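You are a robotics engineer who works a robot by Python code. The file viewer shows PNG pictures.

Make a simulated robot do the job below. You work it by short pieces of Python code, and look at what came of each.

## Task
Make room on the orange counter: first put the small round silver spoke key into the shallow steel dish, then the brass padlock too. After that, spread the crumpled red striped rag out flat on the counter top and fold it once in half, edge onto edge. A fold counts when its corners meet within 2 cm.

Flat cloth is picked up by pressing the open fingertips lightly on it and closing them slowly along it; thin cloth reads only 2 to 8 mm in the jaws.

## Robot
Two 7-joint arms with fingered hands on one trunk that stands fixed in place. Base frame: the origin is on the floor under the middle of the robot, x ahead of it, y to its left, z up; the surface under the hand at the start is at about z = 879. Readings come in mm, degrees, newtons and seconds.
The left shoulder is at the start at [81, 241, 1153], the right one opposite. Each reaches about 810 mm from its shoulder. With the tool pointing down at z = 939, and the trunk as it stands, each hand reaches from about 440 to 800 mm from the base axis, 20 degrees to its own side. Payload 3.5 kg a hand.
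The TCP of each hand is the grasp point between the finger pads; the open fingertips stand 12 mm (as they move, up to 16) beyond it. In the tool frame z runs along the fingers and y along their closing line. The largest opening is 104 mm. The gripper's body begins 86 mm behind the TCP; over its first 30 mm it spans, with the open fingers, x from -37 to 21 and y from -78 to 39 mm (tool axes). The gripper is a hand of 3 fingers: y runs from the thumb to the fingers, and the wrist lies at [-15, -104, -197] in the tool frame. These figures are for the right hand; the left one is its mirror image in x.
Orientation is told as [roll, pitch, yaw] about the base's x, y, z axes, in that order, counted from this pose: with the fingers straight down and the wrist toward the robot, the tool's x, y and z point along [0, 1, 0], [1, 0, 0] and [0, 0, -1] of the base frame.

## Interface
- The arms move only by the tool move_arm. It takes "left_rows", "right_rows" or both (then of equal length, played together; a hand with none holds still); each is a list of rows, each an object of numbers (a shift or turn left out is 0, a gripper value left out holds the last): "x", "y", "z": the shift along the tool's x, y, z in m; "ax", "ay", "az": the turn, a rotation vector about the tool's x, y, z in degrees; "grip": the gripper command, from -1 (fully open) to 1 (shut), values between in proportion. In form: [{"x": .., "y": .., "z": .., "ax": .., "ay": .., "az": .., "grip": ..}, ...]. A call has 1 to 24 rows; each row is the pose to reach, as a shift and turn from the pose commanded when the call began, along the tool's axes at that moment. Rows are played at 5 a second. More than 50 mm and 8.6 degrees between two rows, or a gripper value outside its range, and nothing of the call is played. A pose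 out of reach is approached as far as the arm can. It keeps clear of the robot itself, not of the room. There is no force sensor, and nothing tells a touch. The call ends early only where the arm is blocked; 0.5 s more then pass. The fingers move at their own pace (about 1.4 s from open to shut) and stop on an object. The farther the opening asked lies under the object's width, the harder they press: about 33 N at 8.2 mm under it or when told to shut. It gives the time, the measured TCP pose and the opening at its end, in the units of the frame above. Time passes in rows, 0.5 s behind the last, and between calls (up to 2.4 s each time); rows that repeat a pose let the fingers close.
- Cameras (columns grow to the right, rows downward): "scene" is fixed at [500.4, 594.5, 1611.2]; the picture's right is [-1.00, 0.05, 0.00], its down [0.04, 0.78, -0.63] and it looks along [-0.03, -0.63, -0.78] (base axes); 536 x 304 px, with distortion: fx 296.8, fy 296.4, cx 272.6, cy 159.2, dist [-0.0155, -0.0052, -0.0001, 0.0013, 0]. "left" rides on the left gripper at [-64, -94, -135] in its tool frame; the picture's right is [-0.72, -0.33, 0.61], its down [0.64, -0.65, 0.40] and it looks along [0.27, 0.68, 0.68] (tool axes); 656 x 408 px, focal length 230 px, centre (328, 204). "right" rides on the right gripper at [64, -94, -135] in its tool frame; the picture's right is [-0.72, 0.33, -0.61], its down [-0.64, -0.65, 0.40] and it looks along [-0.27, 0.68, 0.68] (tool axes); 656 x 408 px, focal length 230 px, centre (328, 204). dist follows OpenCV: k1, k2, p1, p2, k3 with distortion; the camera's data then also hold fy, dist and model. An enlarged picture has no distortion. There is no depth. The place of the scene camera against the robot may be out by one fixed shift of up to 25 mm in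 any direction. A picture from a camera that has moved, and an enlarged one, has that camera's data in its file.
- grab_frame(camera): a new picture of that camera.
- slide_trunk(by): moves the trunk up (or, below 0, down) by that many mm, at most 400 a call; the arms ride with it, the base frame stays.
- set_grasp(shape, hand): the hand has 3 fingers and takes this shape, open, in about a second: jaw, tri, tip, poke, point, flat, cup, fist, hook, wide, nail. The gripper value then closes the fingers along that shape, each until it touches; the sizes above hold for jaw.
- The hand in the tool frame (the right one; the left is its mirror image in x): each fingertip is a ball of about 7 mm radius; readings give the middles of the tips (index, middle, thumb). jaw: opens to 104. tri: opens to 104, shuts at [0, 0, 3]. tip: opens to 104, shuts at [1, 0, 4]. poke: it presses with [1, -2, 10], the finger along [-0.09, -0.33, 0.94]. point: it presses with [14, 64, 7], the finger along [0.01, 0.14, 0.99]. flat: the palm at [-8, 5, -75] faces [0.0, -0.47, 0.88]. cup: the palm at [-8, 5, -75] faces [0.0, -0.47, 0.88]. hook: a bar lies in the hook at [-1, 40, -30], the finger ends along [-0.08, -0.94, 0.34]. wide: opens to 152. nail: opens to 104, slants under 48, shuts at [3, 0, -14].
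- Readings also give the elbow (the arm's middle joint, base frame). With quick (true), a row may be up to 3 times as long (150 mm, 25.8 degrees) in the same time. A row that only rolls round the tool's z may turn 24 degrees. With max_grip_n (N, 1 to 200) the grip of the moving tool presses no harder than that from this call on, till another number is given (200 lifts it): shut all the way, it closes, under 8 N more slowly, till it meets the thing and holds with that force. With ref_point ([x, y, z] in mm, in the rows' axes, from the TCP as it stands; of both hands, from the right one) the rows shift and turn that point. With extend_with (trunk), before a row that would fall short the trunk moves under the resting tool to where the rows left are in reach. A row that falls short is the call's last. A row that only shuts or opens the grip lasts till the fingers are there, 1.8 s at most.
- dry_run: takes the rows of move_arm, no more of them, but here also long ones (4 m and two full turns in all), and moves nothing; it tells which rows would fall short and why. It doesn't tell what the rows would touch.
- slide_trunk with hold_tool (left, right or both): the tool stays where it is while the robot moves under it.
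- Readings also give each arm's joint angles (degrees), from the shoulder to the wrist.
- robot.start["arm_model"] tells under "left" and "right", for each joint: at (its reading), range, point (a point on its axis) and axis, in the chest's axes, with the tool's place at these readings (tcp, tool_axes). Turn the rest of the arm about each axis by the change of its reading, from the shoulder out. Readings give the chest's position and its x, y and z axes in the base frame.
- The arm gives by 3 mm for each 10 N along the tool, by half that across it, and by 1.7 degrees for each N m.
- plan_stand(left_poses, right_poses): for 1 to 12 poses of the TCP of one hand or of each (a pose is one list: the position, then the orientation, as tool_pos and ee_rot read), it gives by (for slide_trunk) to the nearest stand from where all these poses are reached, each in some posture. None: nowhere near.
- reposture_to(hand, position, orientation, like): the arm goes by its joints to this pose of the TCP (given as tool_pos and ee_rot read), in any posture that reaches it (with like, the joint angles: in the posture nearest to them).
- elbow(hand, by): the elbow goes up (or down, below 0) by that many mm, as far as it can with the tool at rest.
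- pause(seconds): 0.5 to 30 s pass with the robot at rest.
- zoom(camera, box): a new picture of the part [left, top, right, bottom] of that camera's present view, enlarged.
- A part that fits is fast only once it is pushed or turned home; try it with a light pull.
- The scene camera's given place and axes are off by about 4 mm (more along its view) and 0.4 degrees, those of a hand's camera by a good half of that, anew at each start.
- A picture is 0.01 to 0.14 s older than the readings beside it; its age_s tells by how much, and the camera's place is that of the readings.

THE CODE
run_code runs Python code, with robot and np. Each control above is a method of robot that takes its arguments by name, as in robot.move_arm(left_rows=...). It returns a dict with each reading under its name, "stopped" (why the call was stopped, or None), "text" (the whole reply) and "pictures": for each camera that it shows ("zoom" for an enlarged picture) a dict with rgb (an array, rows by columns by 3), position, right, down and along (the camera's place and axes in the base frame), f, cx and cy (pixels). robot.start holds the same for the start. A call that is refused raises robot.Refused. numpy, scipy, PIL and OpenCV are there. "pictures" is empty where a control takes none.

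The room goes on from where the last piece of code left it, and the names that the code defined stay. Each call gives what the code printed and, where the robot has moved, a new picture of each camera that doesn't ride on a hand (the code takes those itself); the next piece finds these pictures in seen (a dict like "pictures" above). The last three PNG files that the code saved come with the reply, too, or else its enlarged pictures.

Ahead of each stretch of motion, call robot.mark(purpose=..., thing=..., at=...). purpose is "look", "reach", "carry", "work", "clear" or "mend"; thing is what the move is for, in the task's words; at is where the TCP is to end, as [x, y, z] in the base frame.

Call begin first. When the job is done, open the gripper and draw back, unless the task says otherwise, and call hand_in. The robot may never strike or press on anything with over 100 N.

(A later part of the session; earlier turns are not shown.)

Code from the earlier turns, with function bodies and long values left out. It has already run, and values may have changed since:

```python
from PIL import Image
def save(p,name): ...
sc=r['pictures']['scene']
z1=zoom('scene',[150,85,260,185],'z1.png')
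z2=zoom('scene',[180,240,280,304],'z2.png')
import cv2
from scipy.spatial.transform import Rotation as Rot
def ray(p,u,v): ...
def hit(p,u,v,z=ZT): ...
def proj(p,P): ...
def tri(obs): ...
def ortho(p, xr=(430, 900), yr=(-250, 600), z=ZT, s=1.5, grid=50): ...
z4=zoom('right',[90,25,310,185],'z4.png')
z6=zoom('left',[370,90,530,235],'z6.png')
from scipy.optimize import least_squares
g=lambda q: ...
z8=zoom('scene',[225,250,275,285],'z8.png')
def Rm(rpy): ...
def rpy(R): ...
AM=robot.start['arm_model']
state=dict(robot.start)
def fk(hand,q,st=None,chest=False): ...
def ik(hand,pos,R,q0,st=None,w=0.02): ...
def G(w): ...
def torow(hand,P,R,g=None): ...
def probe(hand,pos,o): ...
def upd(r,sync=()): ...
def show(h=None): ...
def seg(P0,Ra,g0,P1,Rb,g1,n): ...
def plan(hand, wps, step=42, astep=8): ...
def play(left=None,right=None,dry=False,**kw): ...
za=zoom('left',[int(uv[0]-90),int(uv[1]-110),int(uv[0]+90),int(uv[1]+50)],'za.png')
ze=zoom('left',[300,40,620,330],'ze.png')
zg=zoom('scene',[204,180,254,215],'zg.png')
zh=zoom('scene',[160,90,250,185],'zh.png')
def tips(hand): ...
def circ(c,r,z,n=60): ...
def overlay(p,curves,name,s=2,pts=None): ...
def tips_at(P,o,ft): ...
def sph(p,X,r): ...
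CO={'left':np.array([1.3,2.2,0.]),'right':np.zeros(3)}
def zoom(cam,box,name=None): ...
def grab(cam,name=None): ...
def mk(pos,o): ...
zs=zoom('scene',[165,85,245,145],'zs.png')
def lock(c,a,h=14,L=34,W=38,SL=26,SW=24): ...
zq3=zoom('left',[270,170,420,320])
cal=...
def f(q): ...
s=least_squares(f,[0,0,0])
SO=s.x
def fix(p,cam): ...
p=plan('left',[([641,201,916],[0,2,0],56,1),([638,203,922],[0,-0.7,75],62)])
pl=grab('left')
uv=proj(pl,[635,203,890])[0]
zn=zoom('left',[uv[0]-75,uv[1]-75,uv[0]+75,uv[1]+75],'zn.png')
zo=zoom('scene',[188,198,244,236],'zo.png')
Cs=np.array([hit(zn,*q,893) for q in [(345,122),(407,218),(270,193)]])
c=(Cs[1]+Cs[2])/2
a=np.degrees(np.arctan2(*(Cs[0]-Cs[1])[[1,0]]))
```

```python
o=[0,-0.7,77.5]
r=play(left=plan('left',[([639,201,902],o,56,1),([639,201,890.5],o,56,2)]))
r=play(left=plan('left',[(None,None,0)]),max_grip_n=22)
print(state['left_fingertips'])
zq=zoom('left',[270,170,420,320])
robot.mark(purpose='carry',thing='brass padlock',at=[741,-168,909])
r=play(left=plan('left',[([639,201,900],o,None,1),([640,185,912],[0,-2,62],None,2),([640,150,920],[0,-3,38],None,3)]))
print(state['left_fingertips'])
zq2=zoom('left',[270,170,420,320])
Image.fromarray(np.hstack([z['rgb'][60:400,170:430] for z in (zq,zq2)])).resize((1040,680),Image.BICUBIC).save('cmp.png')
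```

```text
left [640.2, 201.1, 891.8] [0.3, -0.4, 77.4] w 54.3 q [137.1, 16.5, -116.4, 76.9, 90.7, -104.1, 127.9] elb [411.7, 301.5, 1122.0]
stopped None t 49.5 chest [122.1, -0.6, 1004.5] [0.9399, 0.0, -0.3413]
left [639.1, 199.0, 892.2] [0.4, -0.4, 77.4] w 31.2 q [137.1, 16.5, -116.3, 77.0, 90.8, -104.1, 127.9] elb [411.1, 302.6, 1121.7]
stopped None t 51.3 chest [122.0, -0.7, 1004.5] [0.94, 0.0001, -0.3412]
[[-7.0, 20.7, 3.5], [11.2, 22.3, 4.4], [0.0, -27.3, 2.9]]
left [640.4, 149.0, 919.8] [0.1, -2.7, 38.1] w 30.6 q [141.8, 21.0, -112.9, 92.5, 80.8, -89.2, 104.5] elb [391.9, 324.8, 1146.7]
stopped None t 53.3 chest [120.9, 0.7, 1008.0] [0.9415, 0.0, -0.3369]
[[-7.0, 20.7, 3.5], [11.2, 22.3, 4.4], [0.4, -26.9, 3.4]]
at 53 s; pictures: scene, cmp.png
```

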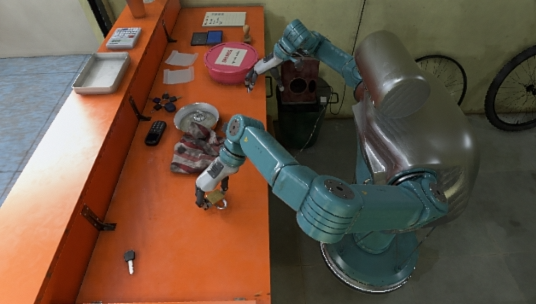

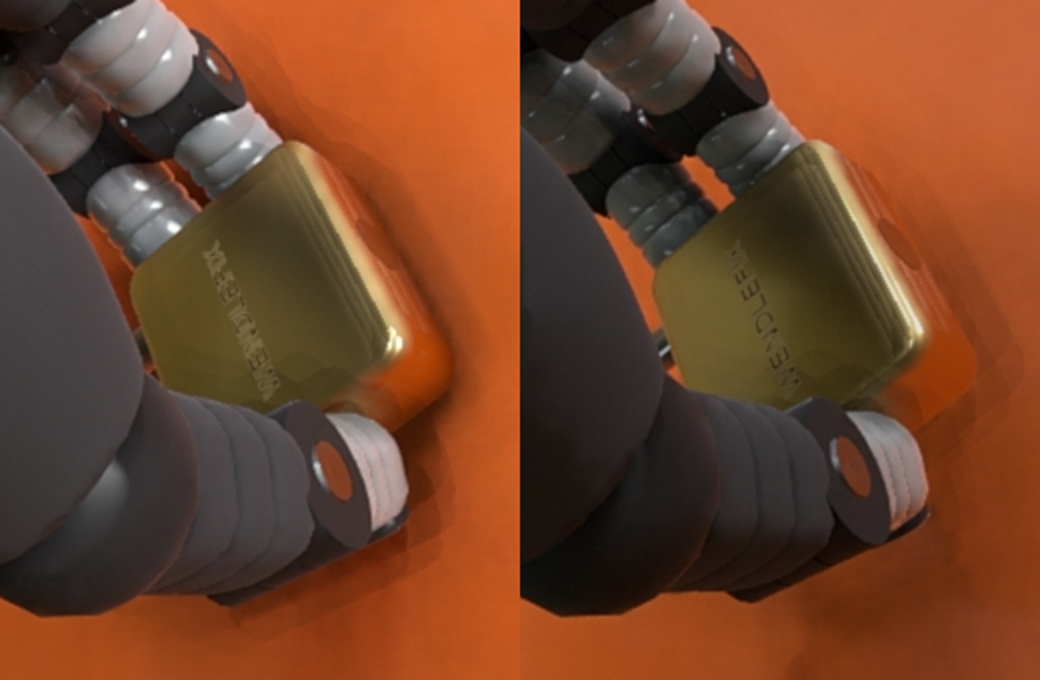

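```python
p=plan('left',[([645,90,965],[0,-6,12],None,3),([665,-30,985],[0,-11,-15],None,4),([715,-150,980],[0,-16,-31],None,4),([738,-168,950],[0,-15,-33],None,2),([741,-169,928],[0,-14,-33],None,1),([741,-169,910],[0,-14,-33],None,2)])
r=play(left=p,dry=True)
if 'every row' in r['text']:
    r=play(left=p[:-3])
    print(state['left_fingertips'])
    zk6=zoom('left',[230,130,460,360],'zk6.png')
    zr=zoom('right',[230,0,390,130],'zr.png')
    zs=zoom('scene',[165,85,245,145],'zs.png')
```

```text
DRY 17 left hand would fall short: row 15, 16 (row 15: joint 2 at its end (1 is at the shoulder); short by 11.0 mm and 1.0 degrees; another posture of the arm reaches the last pose; with extend_with the robot looks for a place from which the rows are in reach)
left fingertips at the last pose, as now bent (base frame): [[755.0, -187.0, 910.0], [766.0, -173.0, 910.0], [719.0, -156.0, 900.0]]
at 53 s; pictures: scene
```

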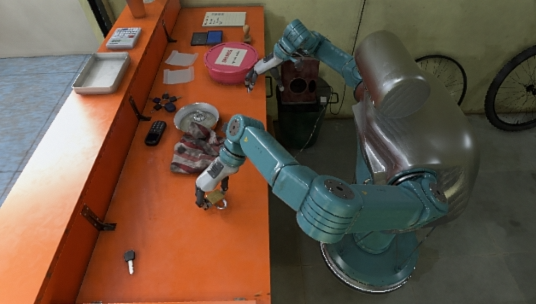

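```python
p=plan('left',[([645,90,965],[0,-6,12],None,3),([665,-30,985],[0,-11,-15],None,4),([712,-148,980],[0,-17,-31],None,4),([734,-166,950],[0,-17,-33],None,2),([738,-166,928],[0,-16,-33],None,1),([738,-166,911],[0,-15,-33],None,2)])
r=play(left=p,dry=True)
if 'every row' in r['text']:
    r=play(left=p[:-3])
    print(state['left_fingertips'])
    zk6=zoom('left',[230,130,460,360],'zk6.png')
    zr=zoom('right',[230,0,390,130],'zr.png')
    zs=zoom('scene',[165,85,245,145],'zs.png')
```

```text
DRY 17 every row is in reach
left fingertips at the last pose, as now bent (base frame): [[752.0, -184.0, 911.0], [762.0, -170.0, 912.0], [717.0, -153.0, 900.0]]
left [732.3, -166.7, 949.7] [0.1, -16.7, -33.2] w 30.2 q [123.8, -16.9, -92.3, 33.0, 83.2, -46.9, 24.0] elb [411.6, 123.7, 1063.9]
stopped None t 56.5 chest [123.2, -0.0, 1005.0] [0.9403, 0.0, -0.3404]
[[-7.0, 20.7, 3.5], [11.2, 22.3, 4.4], [0.4, -26.9, 3.4]]
at 57 s; pictures: scene, zk6.png, zr.png, zs.png
```

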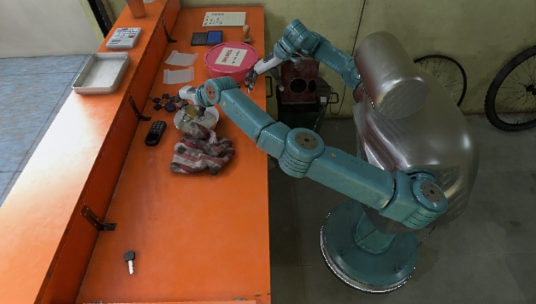

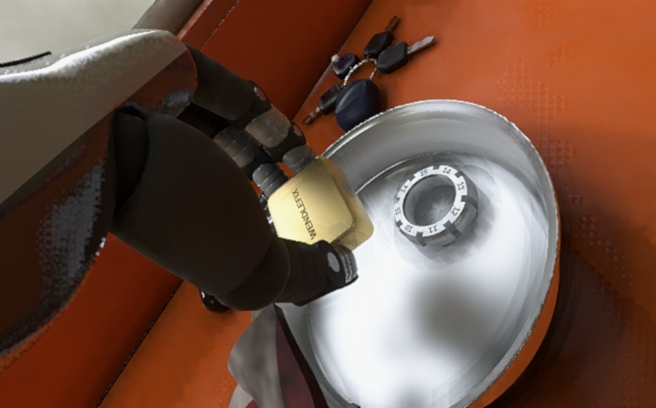

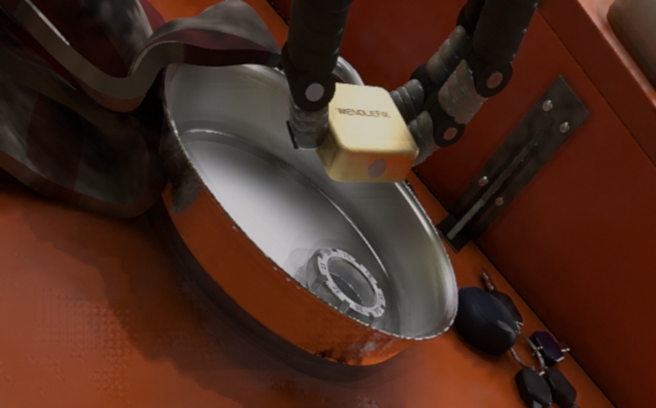

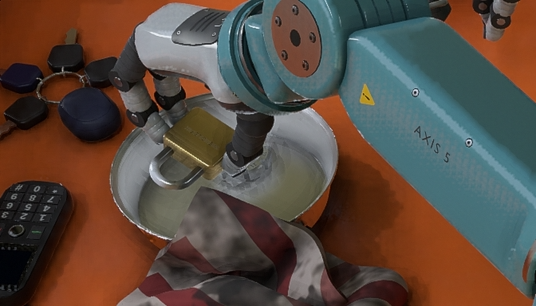

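```python
print(tri([(zk6,430,203),(zr,350,286)]))
o=[0,-14.5,-33]
r=play(left=plan('left',[([738,-167,928],[0,-16,-33],None,1),([739,-167,916],o,None,1),([739,-167,909],o,None,1)]))
zr=zoom('right',[230,0,390,130],'zr.png')
zs=zoom('scene',[165,85,245,145],'zs.png')
zk6=zoom('left',[230,130,460,360],'zk6.png')
```

```text
(array([ 723.9, -202.9,  898.2]), array([0.8, 0.8]))
left [739.0, -168.0, 911.7] [0.0, -14.8, -33.1] w 29.3 q [119.4, -19.9, -91.4, 26.8, 83.2, -46.1, 19.4] elb [410.9, 112.4, 1043.9]
stopped None t 57.5 chest [121.3, 0.0, 1006.4] [0.9406, -0.0001, -0.3396]
at 57 s; pictures: scene, zr.png, zs.png, zk6.png
```

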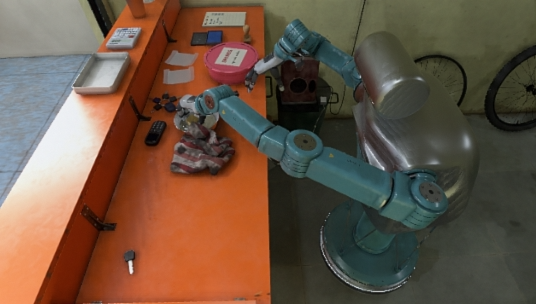

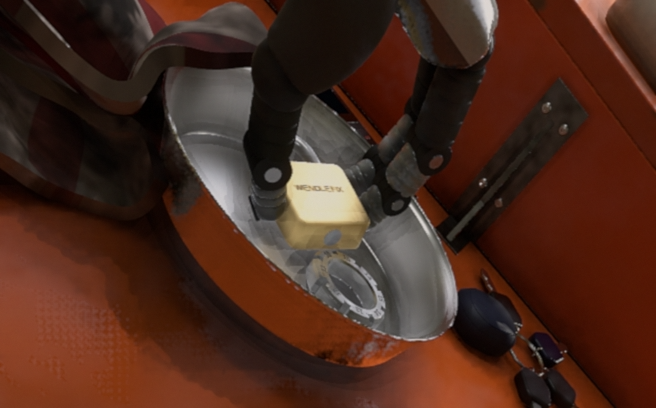

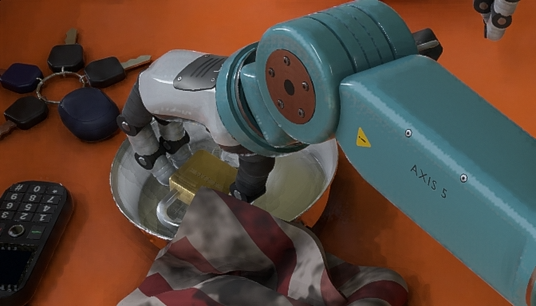

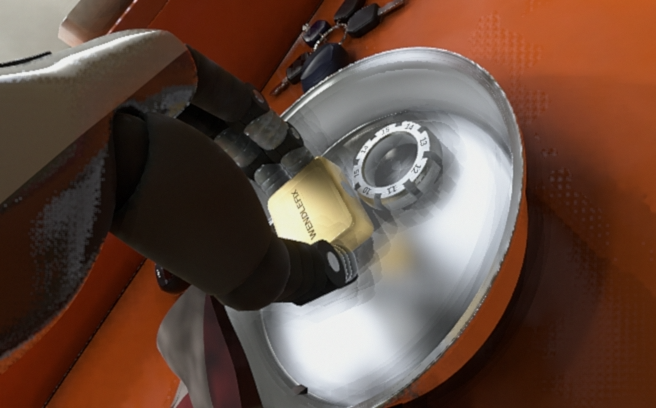

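```python
r=play(left=plan('left',[([739,-167,906.5],o,None,1)]))
robot.mark(purpose='clear',thing='brass padlock',at=[700,-120,990])
r=play(left=plan('left',[([739.5,-167,907],o,42,1),([740,-167.5,909],o,46,1),([740,-167.5,912],o,46,1),([737,-167,935],[0,-16,-33],46,1),([728,-162,975],[0,-17,-33],46,1),([700,-110,1005],[0,-13,-28],46)]),max_grip_n=200)
zr=zoom('right',[230,0,390,130],'zr.png')
zs=zoom('scene',[155,90,255,185],'zs.png')
zm2=zoom('left',[300,130,600,408],'zm.png')
```

```text
left [739.0, -167.7, 911.6] [-0.1, -14.6, -33.0] w 29.2 q [119.3, -20.3, -91.2, 26.0, 83.3, -46.2, 18.8] elb [411.5, 107.3, 1041.1]
stopped None t 57.9 chest [121.0, 0.2, 1006.4] [0.9407, -0.0001, -0.3393]
left [699.7, -111.7, 1004.6] [0.3, -12.9, -28.4] w 46.5 q [132.2, -3.9, -91.3, 54.1, 82.0, -58.5, 36.8] elb [417.8, 190.8, 1114.8]
stopped None t 60.4 chest [121.0, -0.5, 1007.1] [0.9407, 0.0001, -0.3392]
at 60 s; pictures: scene, zr.png, zs.png, zm.png
```

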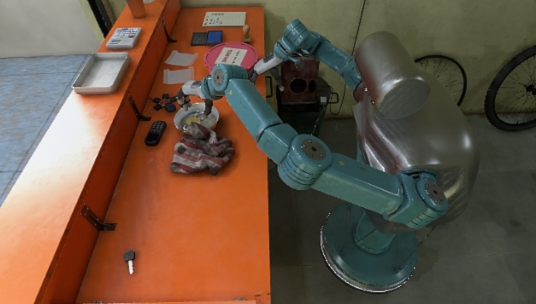

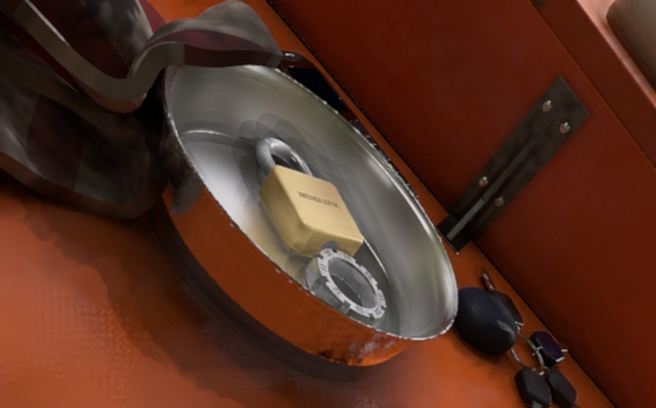

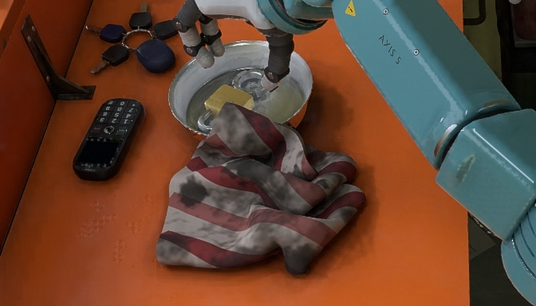

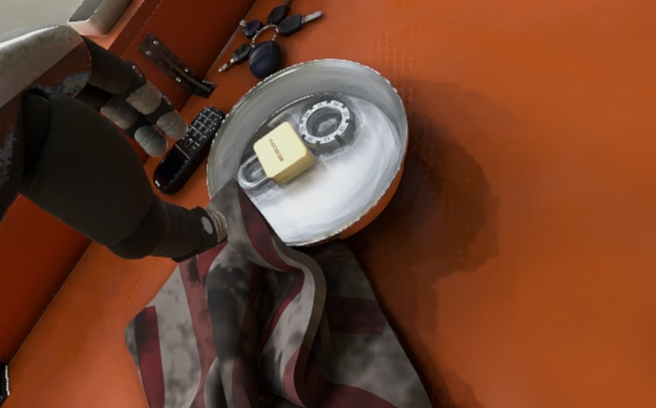

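```python
pl=grab('left'); 
za1=zoom('left',[330,235,560,408]); 
zs1=zoom('scene',[163,116,243,180]);
zr1=zoom('right',[110,0,300,90])
def big(p,name,s=2,gam=0.7):
    im=cv2.resize(p['rgb'],None,fx=s,fy=s,interpolation=cv2.INTER_CUBIC); im=((im/255.)**gam*255).astype(np.uint8); Image.fromarray(im).save(name)
big(za1,'a.png');big(zs1,'b.png',2.5);big(zr1,'c.png')
```

```text
at 60 s; pictures: a.png, b.png, c.png
```

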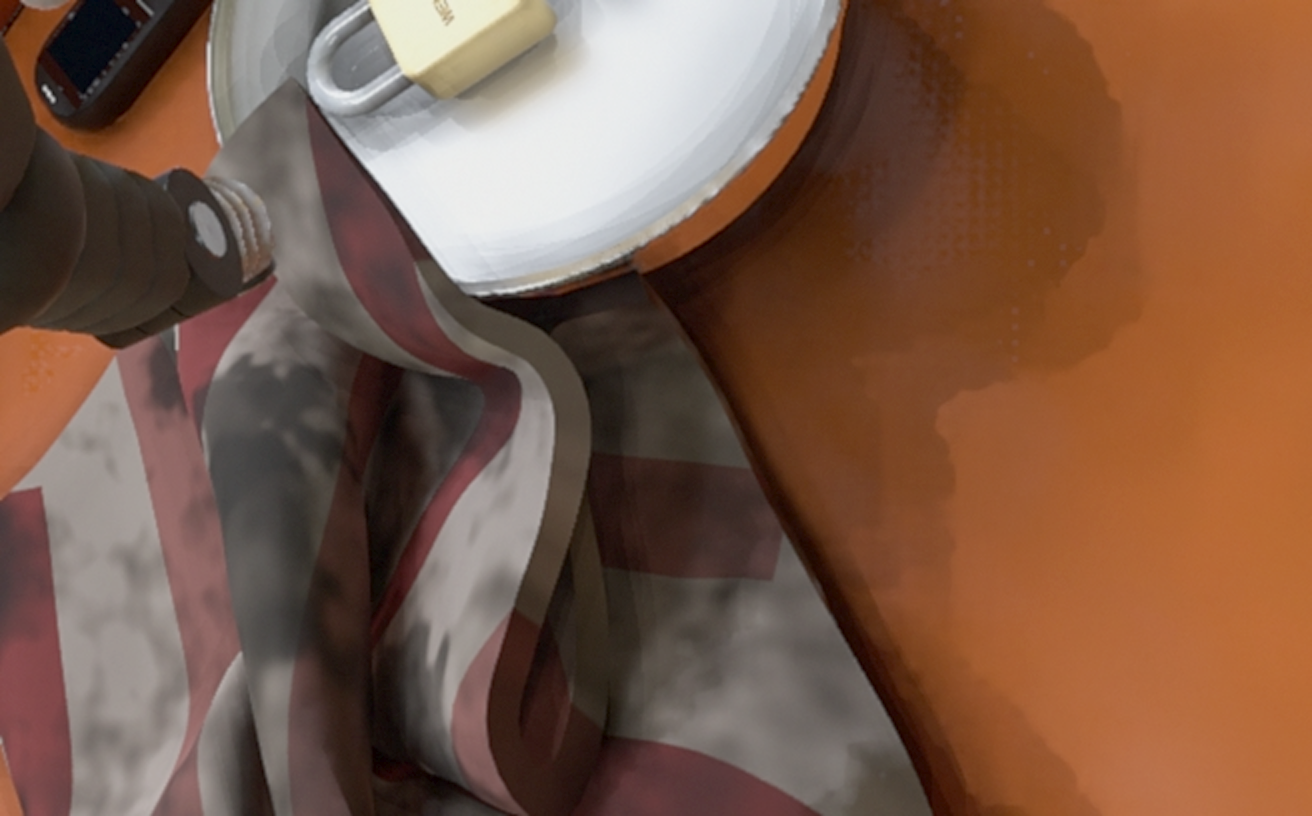

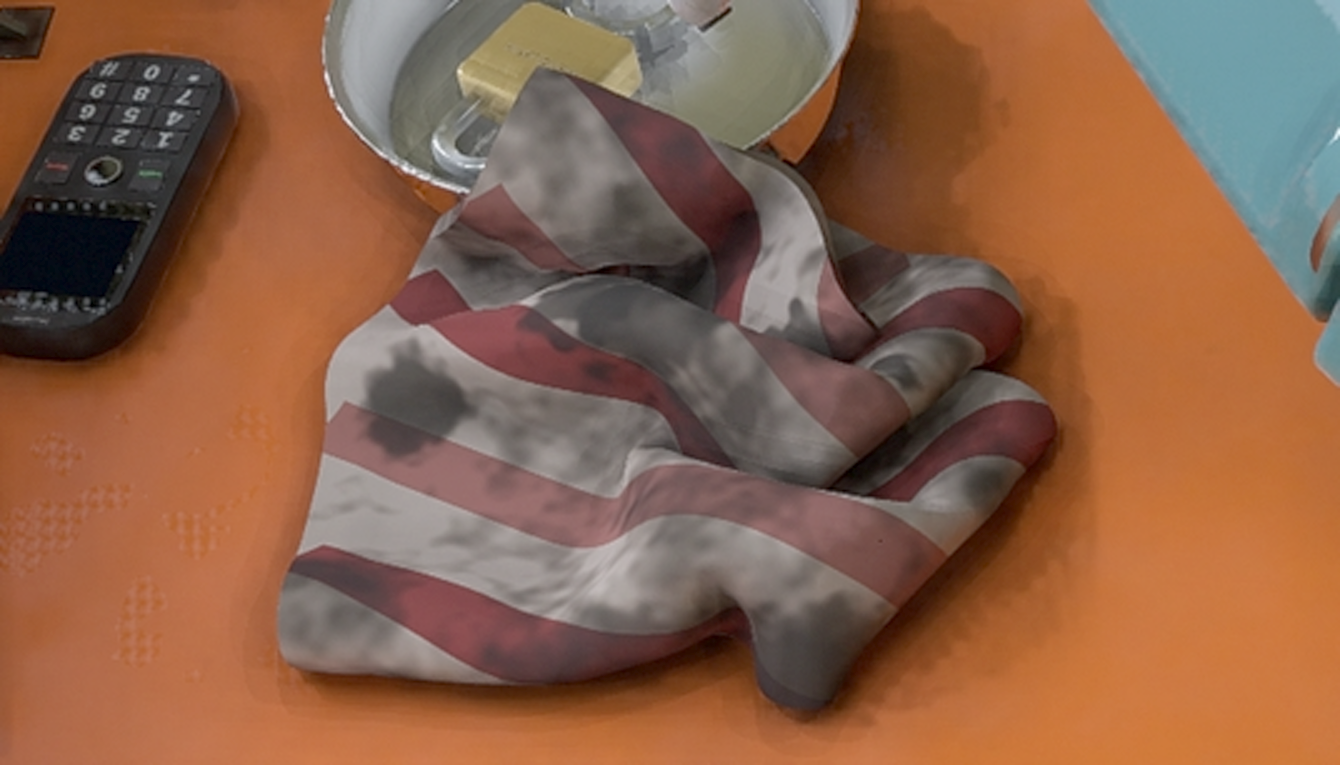

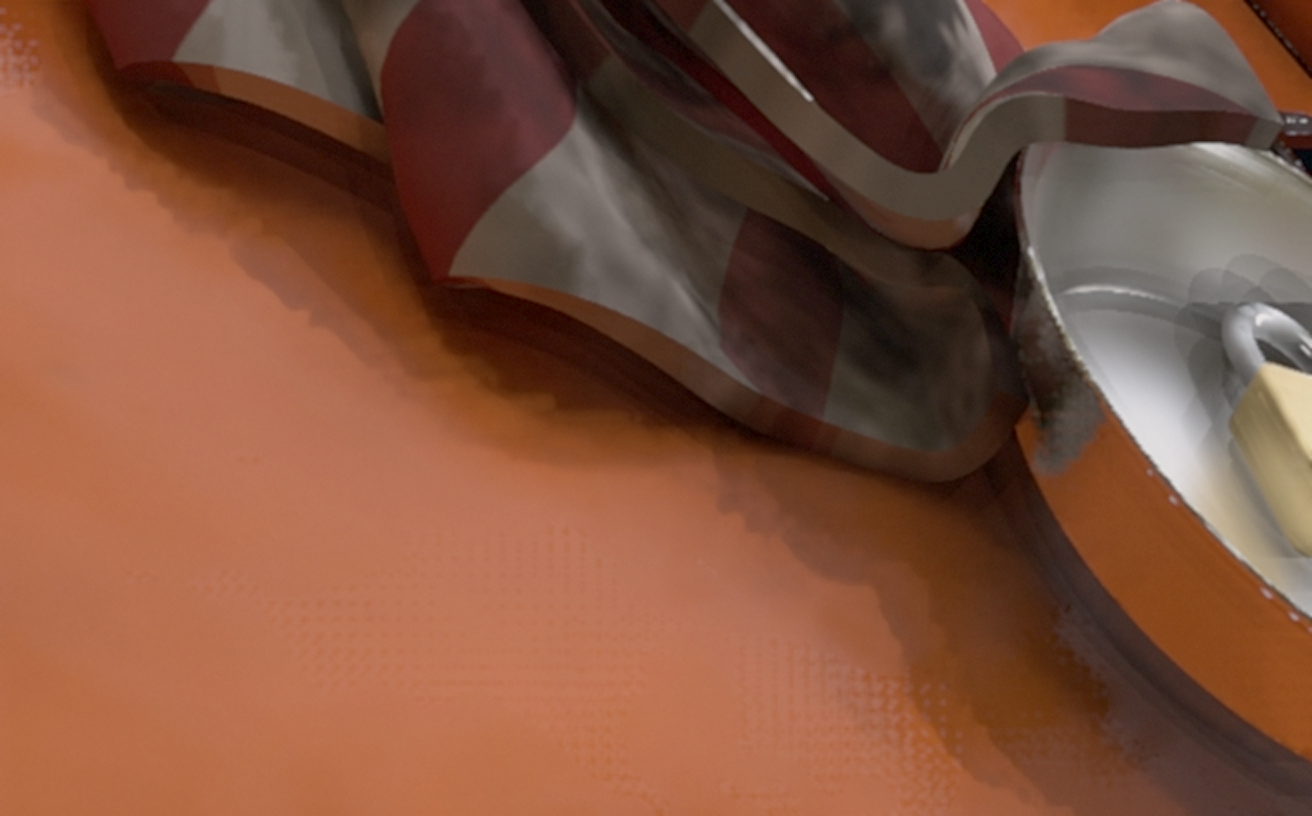

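```python
big(z4,'a.png');big(z6,'b.png');big(ze,'c.png')
```

```text
at 60 s; pictures: a.png, b.png, c.png
```

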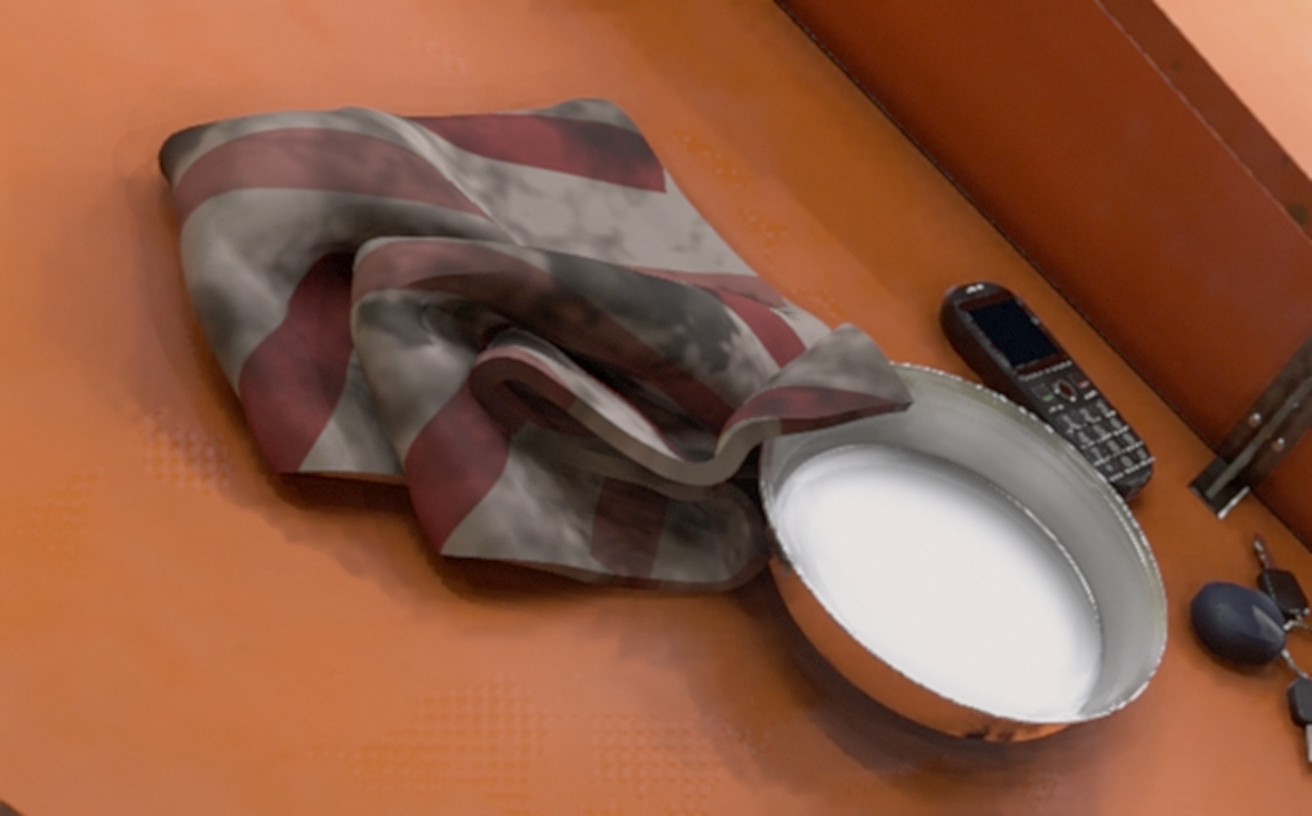

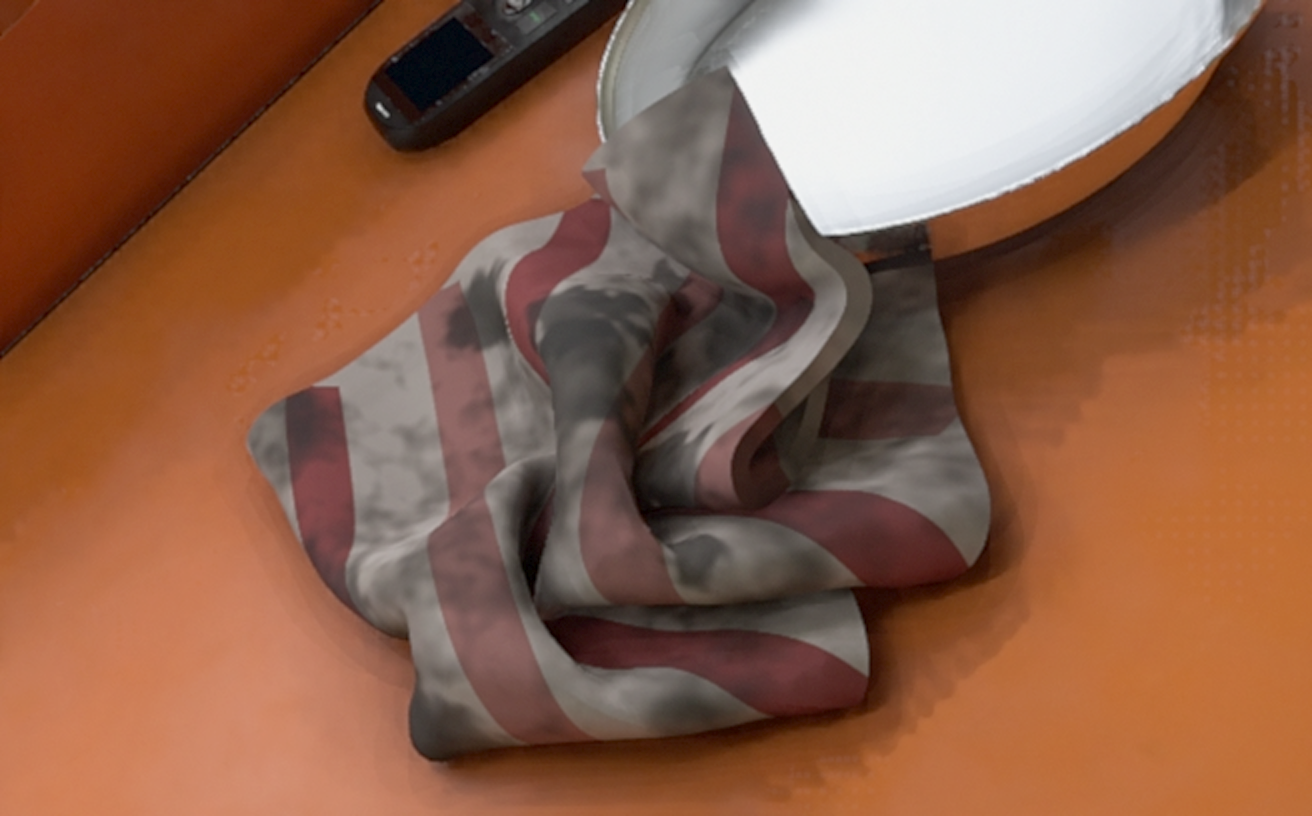

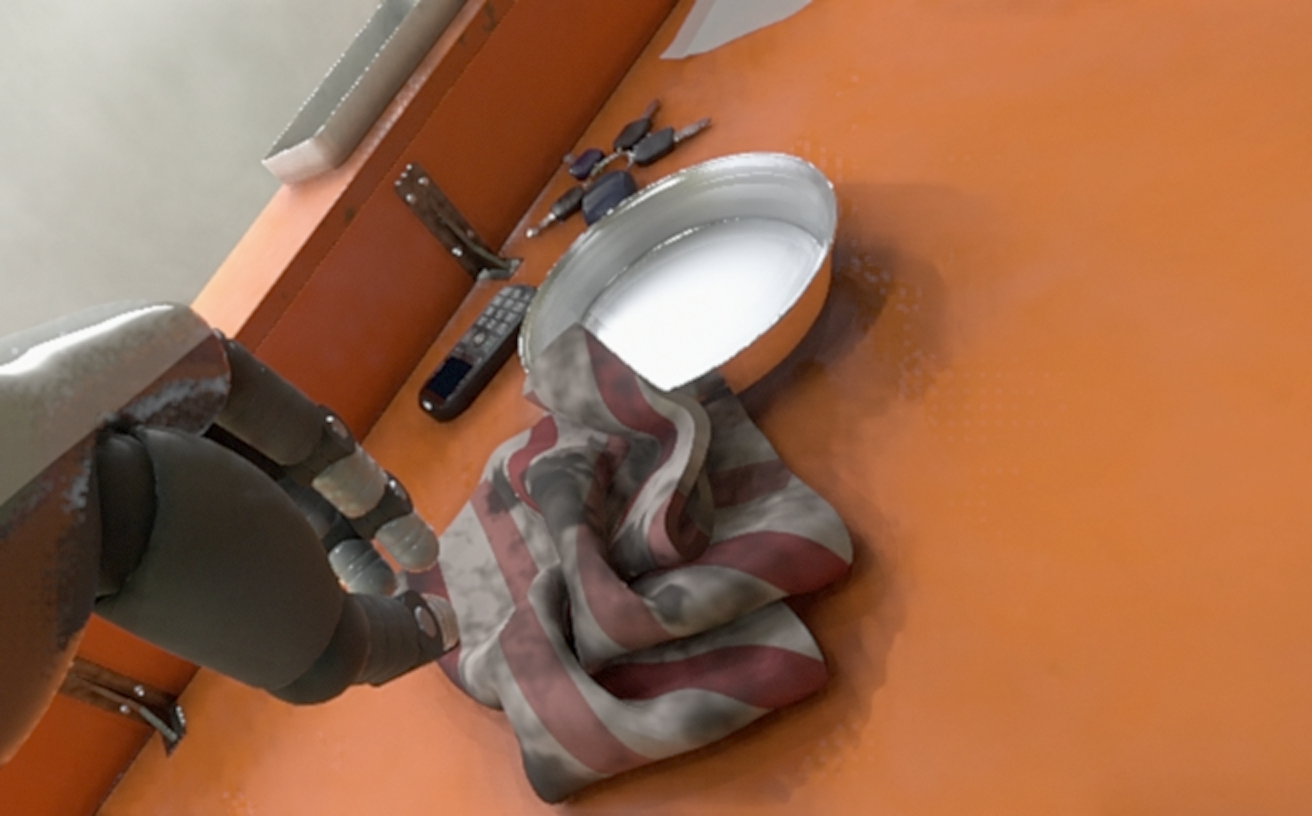

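```python
def T(*obs): return tri([(p,u/s,v/s) for p,s,u,v in obs])
print('A',T((z6,2,728,66),(z4,2,912,402),(zs1,2.5,540,68),(za1,2,296,78),(zr1,2,1282,120)))
print('dark end',T((za1,2,415,262),(zr1,2,1063,95),(zs1,2.5,700,132),(z6,2,790,200)))
print('pale1 end',T((zs1,2.5,500,184),(z6,2,606,170)))
print('dark2 end',T((zs1,2.5,437,270),(z6,2,610,203),(za1,2,275,280)))
print('pale2 end',T((zs1,2.5,345,402),(z6,2,460,283),(za1,2,165,335)))
print('dark3 end',T((zs1,2.5,325,546),(z6,2,340,388),(za1,2,41,488),(z4,2,665,190)))
print('B',T((zs1,2.5,283,650),(z6,2,250,430),(z4,2,595,100)))
print('C',T((zs1,2.5,800,705),(z6,2,430,755),(z4,2,162,160)))
print('loop pale',T((za1,2,515,612),(z6,2,775,405),(z4,2,575,395)))
print('D',T((za1,2,640,268),(zr1,2,1028,400),(z6,2,930,258)))
print('pale near',T((za1,2,772,580),(zr1,2,755,388),(z6,2,940,435)))
print('dark near',T((zr1,2,450,275),(z6,2,968,568),(z4,2,443,552)))
print('dark near2',T((zr1,2,175,60),(z6,2,867,678),(z4,2,298,470)))
```

```text
A (array([ 730.1, -128.8,  939.9]), array([1.4, 2.7, 0.4, 1.2, 2.9]))
dark end (array([ 687.2, -109.3,  933.4]), array([0.4, 1.9, 1.1, 1.1]))
pale1 end (array([738.7, -93.9, 929.9]), array([0.6, 0.6]))
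dark2 end (array([755.7, -92.5, 896.1]), array([ 7.7,  6. , 10.6]))
pale2 end (array([783. , -56.3, 884.3]), array([3.6, 1.1, 4.5]))
dark3 end (array([782.3,  -5.6, 887.9]), array([0.8, 1.5, 0.5, 0.7]))
B (array([788.1,  28.4, 891.9]), array([1.9, 2. , 0.1]))
C (array([653.4,  49.3, 881.3]), array([3.8, 1.5, 2.4]))
loop pale (array([653. , -72.3, 916.5]), array([0.4, 0.5, 0.4]))
D (array([ 671.2, -130.6,  898.1]), array([0.9, 2.2, 2.3]))
pale near (array([ 638.7, -100.6,  882. ]), array([3.2, 4.8, 1.8]))
dark near (array([605. , -77.9, 885. ]), array([1.9, 1.7, 1. ]))
dark near2 (array([596.3, -43.7, 887. ]), array([2.2, 1.5, 1.2]))
at 60 s; pictures: none, as the robot has not moved
```

```python
zs2=zoom('scene',[163,155,213,183]); big(zs2,'a.png',2.5,0.6)
uv=proj(pl,[780,20,888])[0];print(uv)
za2=zoom('left',[uv[0]-50,uv[1]-50,uv[0]+50,min(408,uv[1]+50)]); big(za2,'b.png',2,0.6)
```

```text
[304.22445327 358.99960901]
at 60 s; pictures: a.png, b.png
```

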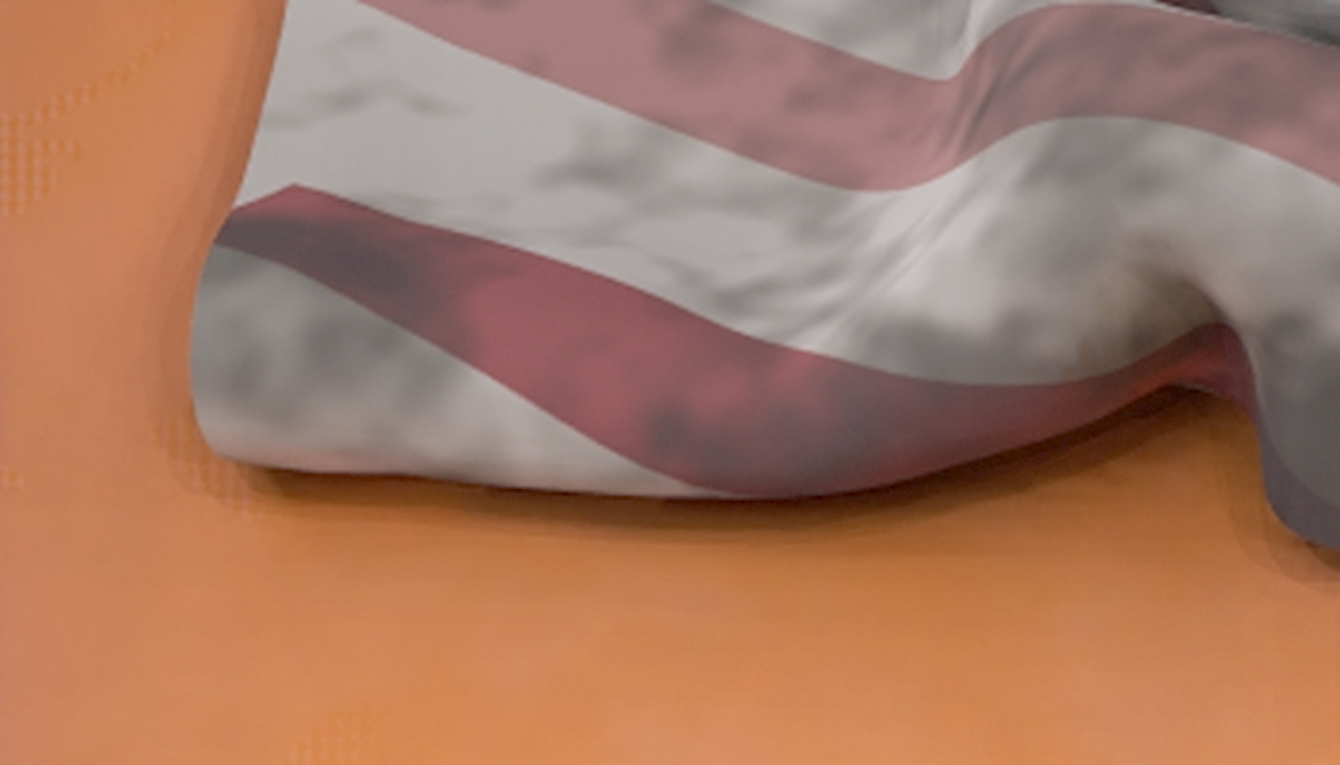

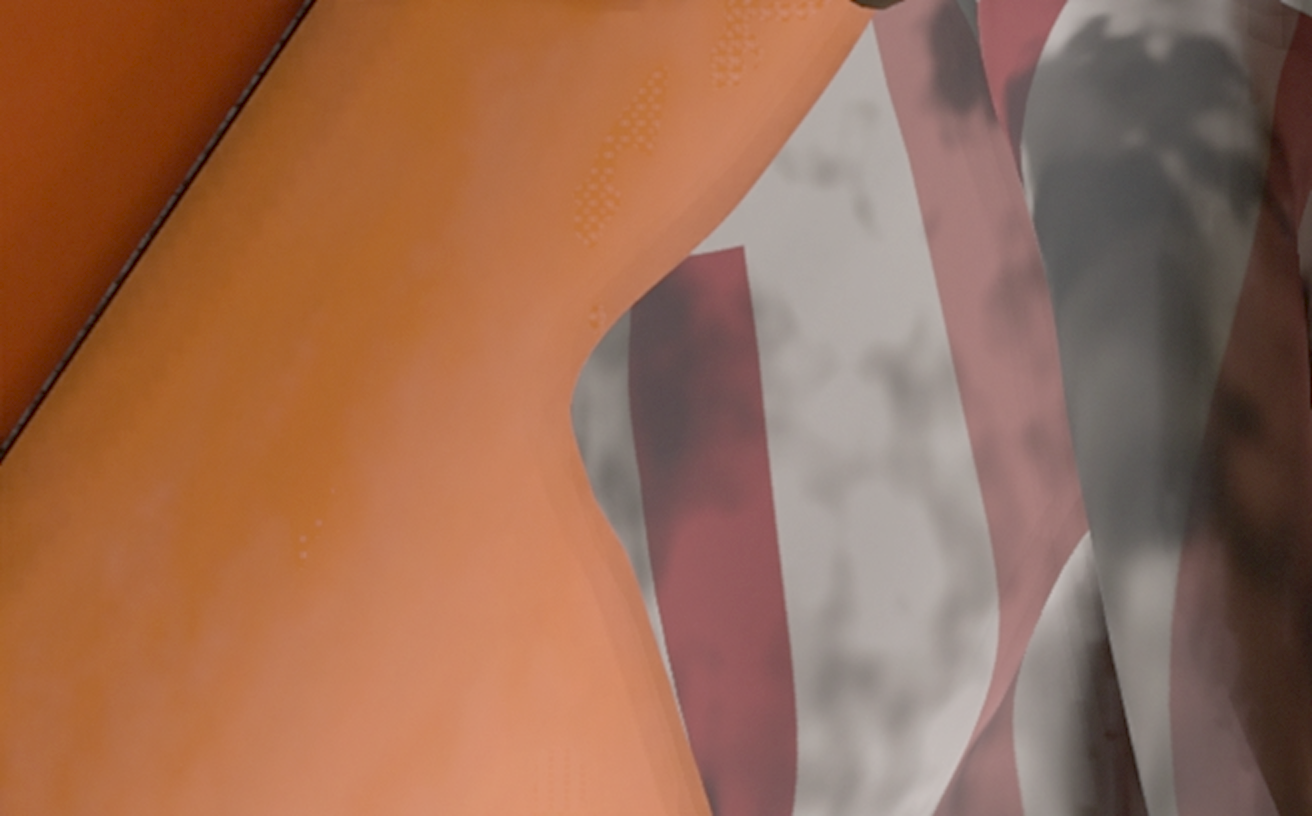

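```python
sc=grab('scene')
print('box',[hit(sc,*q,950).round() for q in [(231,43),(231,72),(204,58),(258,58)]], [hit(sc,*q,879).round() for q in [(232,84)]])
oA=[0,-35,65]; RA=Rm(oA)
pinA=np.array([716,-104,929.]); TA=pinA-3*RA[:,2]; preA=TA-50*RA[:,2]
pR=plan('right',[([505,-285,950],[0,-5,8],100,2),([590,-230,985],[0,-20,35],70),(preA,oA,44)])
pL=plan('left',[([650,60,1020],[-12,-8,-18],60,4),([610,230,1020],[-40,0,0],70,6)])
print(len(pR),len(pL))
play(left=pL,right=pR+plan('right',[(TA,oA,44)])[-1:],dry=True)
q=ik('right',TA,RA,state['right_joint angles']); print(q,[p.round() for p in fk('right',q[0])[2]])
```

```text
box [array([ 620., -588.,  950.]), array([ 612., -380.,  950.]), array([ 723., -481.,  950.]), array([ 509., -468.,  950.])] [array([ 617., -402.,  879.])]
11 11
DRY 12 right hand would fall short: row 7, 8, 9, 10, 11, 12 (row 7: joint 7 at its end (1 is at the shoulder); short by 5.0 mm and 1.0 degrees; another posture of the arm reaches the last pose; with extend_with the robot looks for a place from which the rows are in reach)
left fingertips at the last pose, as now bent (base frame): [[641.0, 222.0, 1021.0], [641.0, 235.0, 1010.0], [580.0, 227.0, 1018.0]]
right fingertips at the last pose, as now bent (base frame): [[731.0, -58.0, 961.0], [747.0, -63.0, 961.0], [696.0, -147.0, 895.0]]
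(array([ 130.5,   44. , -116. ,   96.1,  -90.1,    2.2, -172. ]), np.float64(18.5), np.float64(17.9)) [array([ 140., -174., 1000.]), array([ 140., -241., 1000.]), array([ 201., -304., 1023.]), array([ 364., -432., 1071.]), array([ 445., -386., 1059.]), array([ 570., -250., 1018.]), array([ 607., -212., 1004.])]
at 60 s; pictures: scene
```

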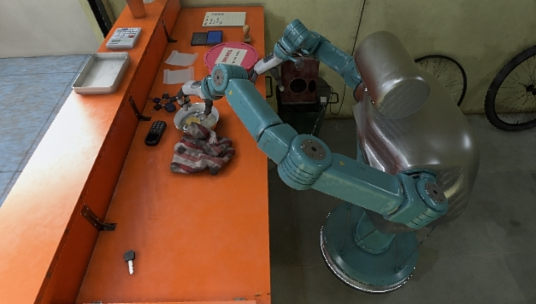

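```python
def ikfix(hand,pos,R,q0,j=2,val=None,st=None):
    lo,hi=np.array(AM[hand]['range']).T
    lo=lo.copy();hi=hi.copy(); lo[4]=lo[6]=-400;hi[4]=hi[6]=400
    q0=np.clip(np.array(q0,float),lo+0.5,hi-0.5); q0[j]=val
    def f(q):
        P,RR,_=fk(hand,q,st)
        return np.r_[P-pos,np.degrees(Rot.from_matrix(RR@R.T).as_rotvec())*3,5*(q[j]-val)]
    s=least_squares(f,q0,bounds=(lo,hi))
    return s.x.round(),round(float(np.linalg.norm(s.fun)),1),fk(hand,s.x,st)[2][3].round()
for o in ([0,-35,65],[0,-25,65],[0,-30,50],[0,-30,40]):
    print(o)
    for v in (-30,-50,-70,-90,-110):
        print('  ',ikfix('right',TA,Rm(o),[100,30,-60,70,60,-40,20],2,v))
```

```text
[0, -35, 65]
   (array([ 85.,  25., -30.,  70.,  93., -66., -42.]), 0.0, array([ 404., -354.,  905.]))
   (array([ 93.,  33., -50.,  70., 110., -55., -45.]), 0.0, array([ 399., -386.,  940.]))
   (array([103.,  38., -70.,  70., 128., -46., -51.]), 0.0, array([ 394., -404.,  978.]))
   (array([114.,  39., -90.,  70., 149., -40., -61.]), 0.0, array([ 391., -409., 1017.]))
   (array([ 124.,   38., -110.,   70.,  173.,  -37.,  -76.]), 0.0, array([ 389., -404., 1055.]))
[0, -25, 65]
   (array([ 90.,  21., -30.,  65.,  84., -75., -38.]), 0.0, array([ 419., -335.,  928.]))
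   (array([ 98.,  29., -50.,  65., 101., -64., -38.]), 0.0, array([ 412., -367.,  960.]))
   (array([107.,  33., -70.,  65., 118., -55., -42.]), 0.0, array([ 407., -384.,  996.]))
   (array([117.,  35., -90.,  65., 136., -48., -49.]), 0.0, array([ 402., -390., 1034.]))
   (array([ 127.,   33., -110.,   65.,  158.,  -43.,  -60.]), 0.0, array([ 397., -384., 1071.]))
[0, -30, 50]
   (array([ 82.,  26., -30.,  84.,  71., -64., -17.]), 0.0, array([ 397., -359.,  892.]))
   (array([ 91.,  36., -50.,  84.,  84., -50., -13.]), 0.0, array([ 391., -398.,  936.]))
   (array([103.,  41., -70.,  84.,  96., -39., -13.]), 0.0, array([ 385., -418.,  981.]))
   (array([116.,  43., -90.,  84., 110., -29., -17.]), 0.0, array([ 380., -424., 1026.]))
   (array([ 129.,   41., -110.,   84.,  133.,  -20.,  -30.]), 0.0, array([ 375., -418., 1070.]))
[0, -30, 40]
   (array([ 79.,  25., -30.,  92.,  57., -64.,  -1.]), 0.0, array([ 392., -358.,  880.]))
   (array([ 90.,  36., -50.,  92.,  66., -51.,   7.]), 0.0, array([ 387., -401.,  930.]))
   (array([103.,  42., -70.,  92.,  72., -39.,  14.]), 0.0, array([ 381., -422.,  979.]))
   (array([116.,  44., -90.,  92.,  78., -29.,  19.]), 0.0, array([ 376., -429., 1027.]))
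   (array([ 130.,   42., -110.,   92.,   83.,  -18.,   23.]), 0.0, array([ 371., -423., 1075.]))
at 60 s; pictures: none, as the robot has not moved
```

```python
qs=np.array(state['right_joint angles'])
for start,so in (([485,-294,936],[0,0,0]),([490,-290,1000],[0,-15,5]),([500,-280,1040],[0,-20,10])):
  q0=ik('right',np.array(start),Rm(so),qs)[0]
  for end in ([680,-170,1020],):
    q1=ikfix('right',np.array(end),RA,[100,30,-60,70,110,-40,-40],2,-75)[0]
    print(q0,q1)
    print([fk('right',q0+(q1-q0)*t)[0].round().astype(int).tolist() for t in np.linspace(0,1,11)])
```

```text
[  87.5   66.3  -31.2  133.3 -104.   104.9 -126.2] [116.  48. -75.  74. 136. -54. -47.]
[[485, -294, 936], [453, -197, 951], [419, -128, 1022], [419, -103, 1129], [472, -124, 1229], [567, -172, 1281], [672, -221, 1265], [749, -247, 1194], [772, -241, 1104], [742, -208, 1038], [677, -170, 1023]]
[  90.3   69.2  -23.9  136.4 -104.3   98.3 -130.3] [116.  48. -75.  74. 136. -54. -47.]
[[490, -290, 1000], [455, -194, 1006], [412, -129, 1069], [403, -112, 1171], [451, -139, 1267], [547, -189, 1315], [656, -236, 1294], [738, -257, 1216], [766, -245, 1119], [739, -209, 1045], [677, -170, 1023]]
[  95.    65.5  -22.6  132.4 -103.4   97.4 -135.6] [116.  48. -75.  74. 136. -54. -47.]
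[[500, -280, 1040], [462, -186, 1045], [414, -125, 1105], [400, -113, 1202], [445, -142, 1294], [541, -192, 1339], [652, -236, 1315], [737, -255, 1233], [767, -243, 1130], [740, -208, 1051], [677, -170, 1023]]
at 60 s; pictures: none, as the robot has not moved
```

```python
for oA in ([0,-30,40],[0,-30,35],[0,-30,30],[0,-35,30],[-8,-30,35]):
    RA=Rm(oA); TA=pinA-3*RA[:,2]; preA=TA-50*RA[:,2]
    pR=plan('right',[([505,-285,950],[0,-5,5],100,2),([590,-220,985],[0,-20,20],70),(preA,oA,44),(TA,oA,44)])
    print(oA); r=robot.dry_run(right_rows=[torow('right',*q) for q in pR],left_rows=[torow('left',*pL[min(i,len(pL)-1)]) for i in range(len(pR))]); print(r['text'].split('\n')[0])
for pos,o in (([620,0,1150],[0,-20,10]),([620,0,1220],[0,-30,10]),([620,-40,1150],[30,-20,10]),([530,-40,895],[0,-20,0]),([530,-40,891],[0,0,0]),([770,-40,900],[0,0,15]),([530,-40,891],[0,0,45])):
    print(pos,o,[ikfix('right',np.array(pos),Rm(o),[100,30,-60,70,60,-40,20],2,v)[0].astype(int).tolist() for v in (-40,-70,-100)])
```

```text
[0, -30, 40]
every row is in reach
[0, -30, 35]
every row is in reach
[0, -30, 30]
every row is in reach
[0, -35, 30]
every row is in reach
[-8, -30, 35]
every row is in reach
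[620, 0, 1150] [0, -20, 10] [[122, -1, -40, 80, 36, -109, 41], [139, 12, -70, 80, 65, -91, 57], [160, 14, -100, 80, 89, -70, 61]]
[620, 0, 1220] [0, -30, 10] [[129, -1, -40, 77, 34, -104, 40], [146, 11, -70, 77, 62, -87, 55], [165, 13, -100, 77, 86, -67, 61]]
[620, -40, 1150] [30, -20, 10] [[115, 22, -40, 92, 64, -86, 56], [133, 34, -70, 92, 82, -65, 62], [154, 35, -100, 92, 99, -46, 62]]
[530, -40, 895] [0, -20, 0] [[53, -15, -39, 132, -32, -115, 17], [99, 20, -70, 131, 32, -115, 84], [132, 21, -100, 131, 51, -95, 111]]
[530, -40, 891] [0, 0, 0] [[82, 15, -42, 121, 41, -115, 62], [108, 20, -70, 117, 58, -109, 85], [137, 23, -100, 117, 75, -82, 96]]
[770, -40, 900] [0, 0, 15] [[105, -4, -40, 40, 35, -80, 15], [113, 2, -70, 40, 63, -71, 22], [124, 2, -100, 40, 91, -60, 25]]
[530, -40, 891] [0, 0, 45] [[84, 18, -40, 116, 58, -104, 25], [108, 33, -70, 116, 74, -78, 37], [134, 35, -100, 116, 86, -55, 41]]
at 60 s; pictures: scene
```

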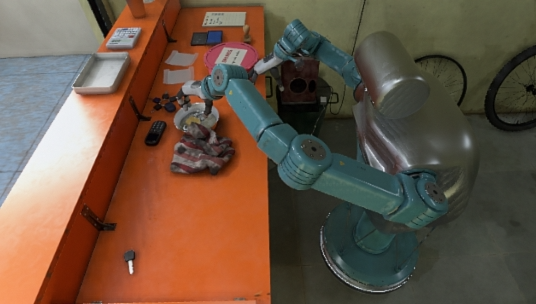

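```python
oA=[0,-30,38]; RA=Rm(oA); pinA=np.array([717,-106,931.]); TA=pinA-3*RA[:,2]; preA=TA-50*RA[:,2]
pR=plan('right',[([492,-292,945],[0,-3,3],100,3),([585,-225,985],[0,-20,20],70,4),(preA,oA,44,4)])
pL=plan('left',[([650,60,1020],[-12,-8,-18],60,5),([610,230,1020],[-35,0,0],70,6)])
robot.mark(purpose='reach',thing='red striped rag',at=[float(v) for v in TA])
r=play(left=pL,right=pR)
print(state['right_fingertips'])
zr2=zoom('right',[220,110,420,310]); big(zr2,'a.png')
zs1=zoom('scene',[163,96,243,160]); big(zs1,'b.png',2)
tp=tips('right')
overlay(zr2,[sph(zr2,t,7) for t in tp],'ov.png',pts=[pinA,[730,-129,940],[687,-109,933]])
```

```text
left [610.4, 229.1, 1020.3] [-34.8, 0.2, -0.3] w 71.2 q [130.0, 62.7, -83.4, 98.7, 102.4, -63.7, 51.1] elb [291.6, 494.2, 1061.6]
stopped None t 63.1 chest [122.3, -0.5, 1007.5] [0.9413, 0.0003, -0.3376]
right [697.7, -120.7, 975.0] [0.0, -30.0, 38.2] w 41.4 q [89.2, 35.6, -40.8, 97.0, -116.8, 61.2, -170.4] elb [387.0, -398.0, 928.6]
stopped None t 63.1 chest [122.3, -0.5, 1007.5] [0.9413, 0.0003, -0.3376]
[[5.1, 25.5, 4.5], [-11.4, 28.8, 3.6], [1.2, -26.1, 2.0]]
at 63 s; pictures: scene, a.png, b.png, ov.png
```

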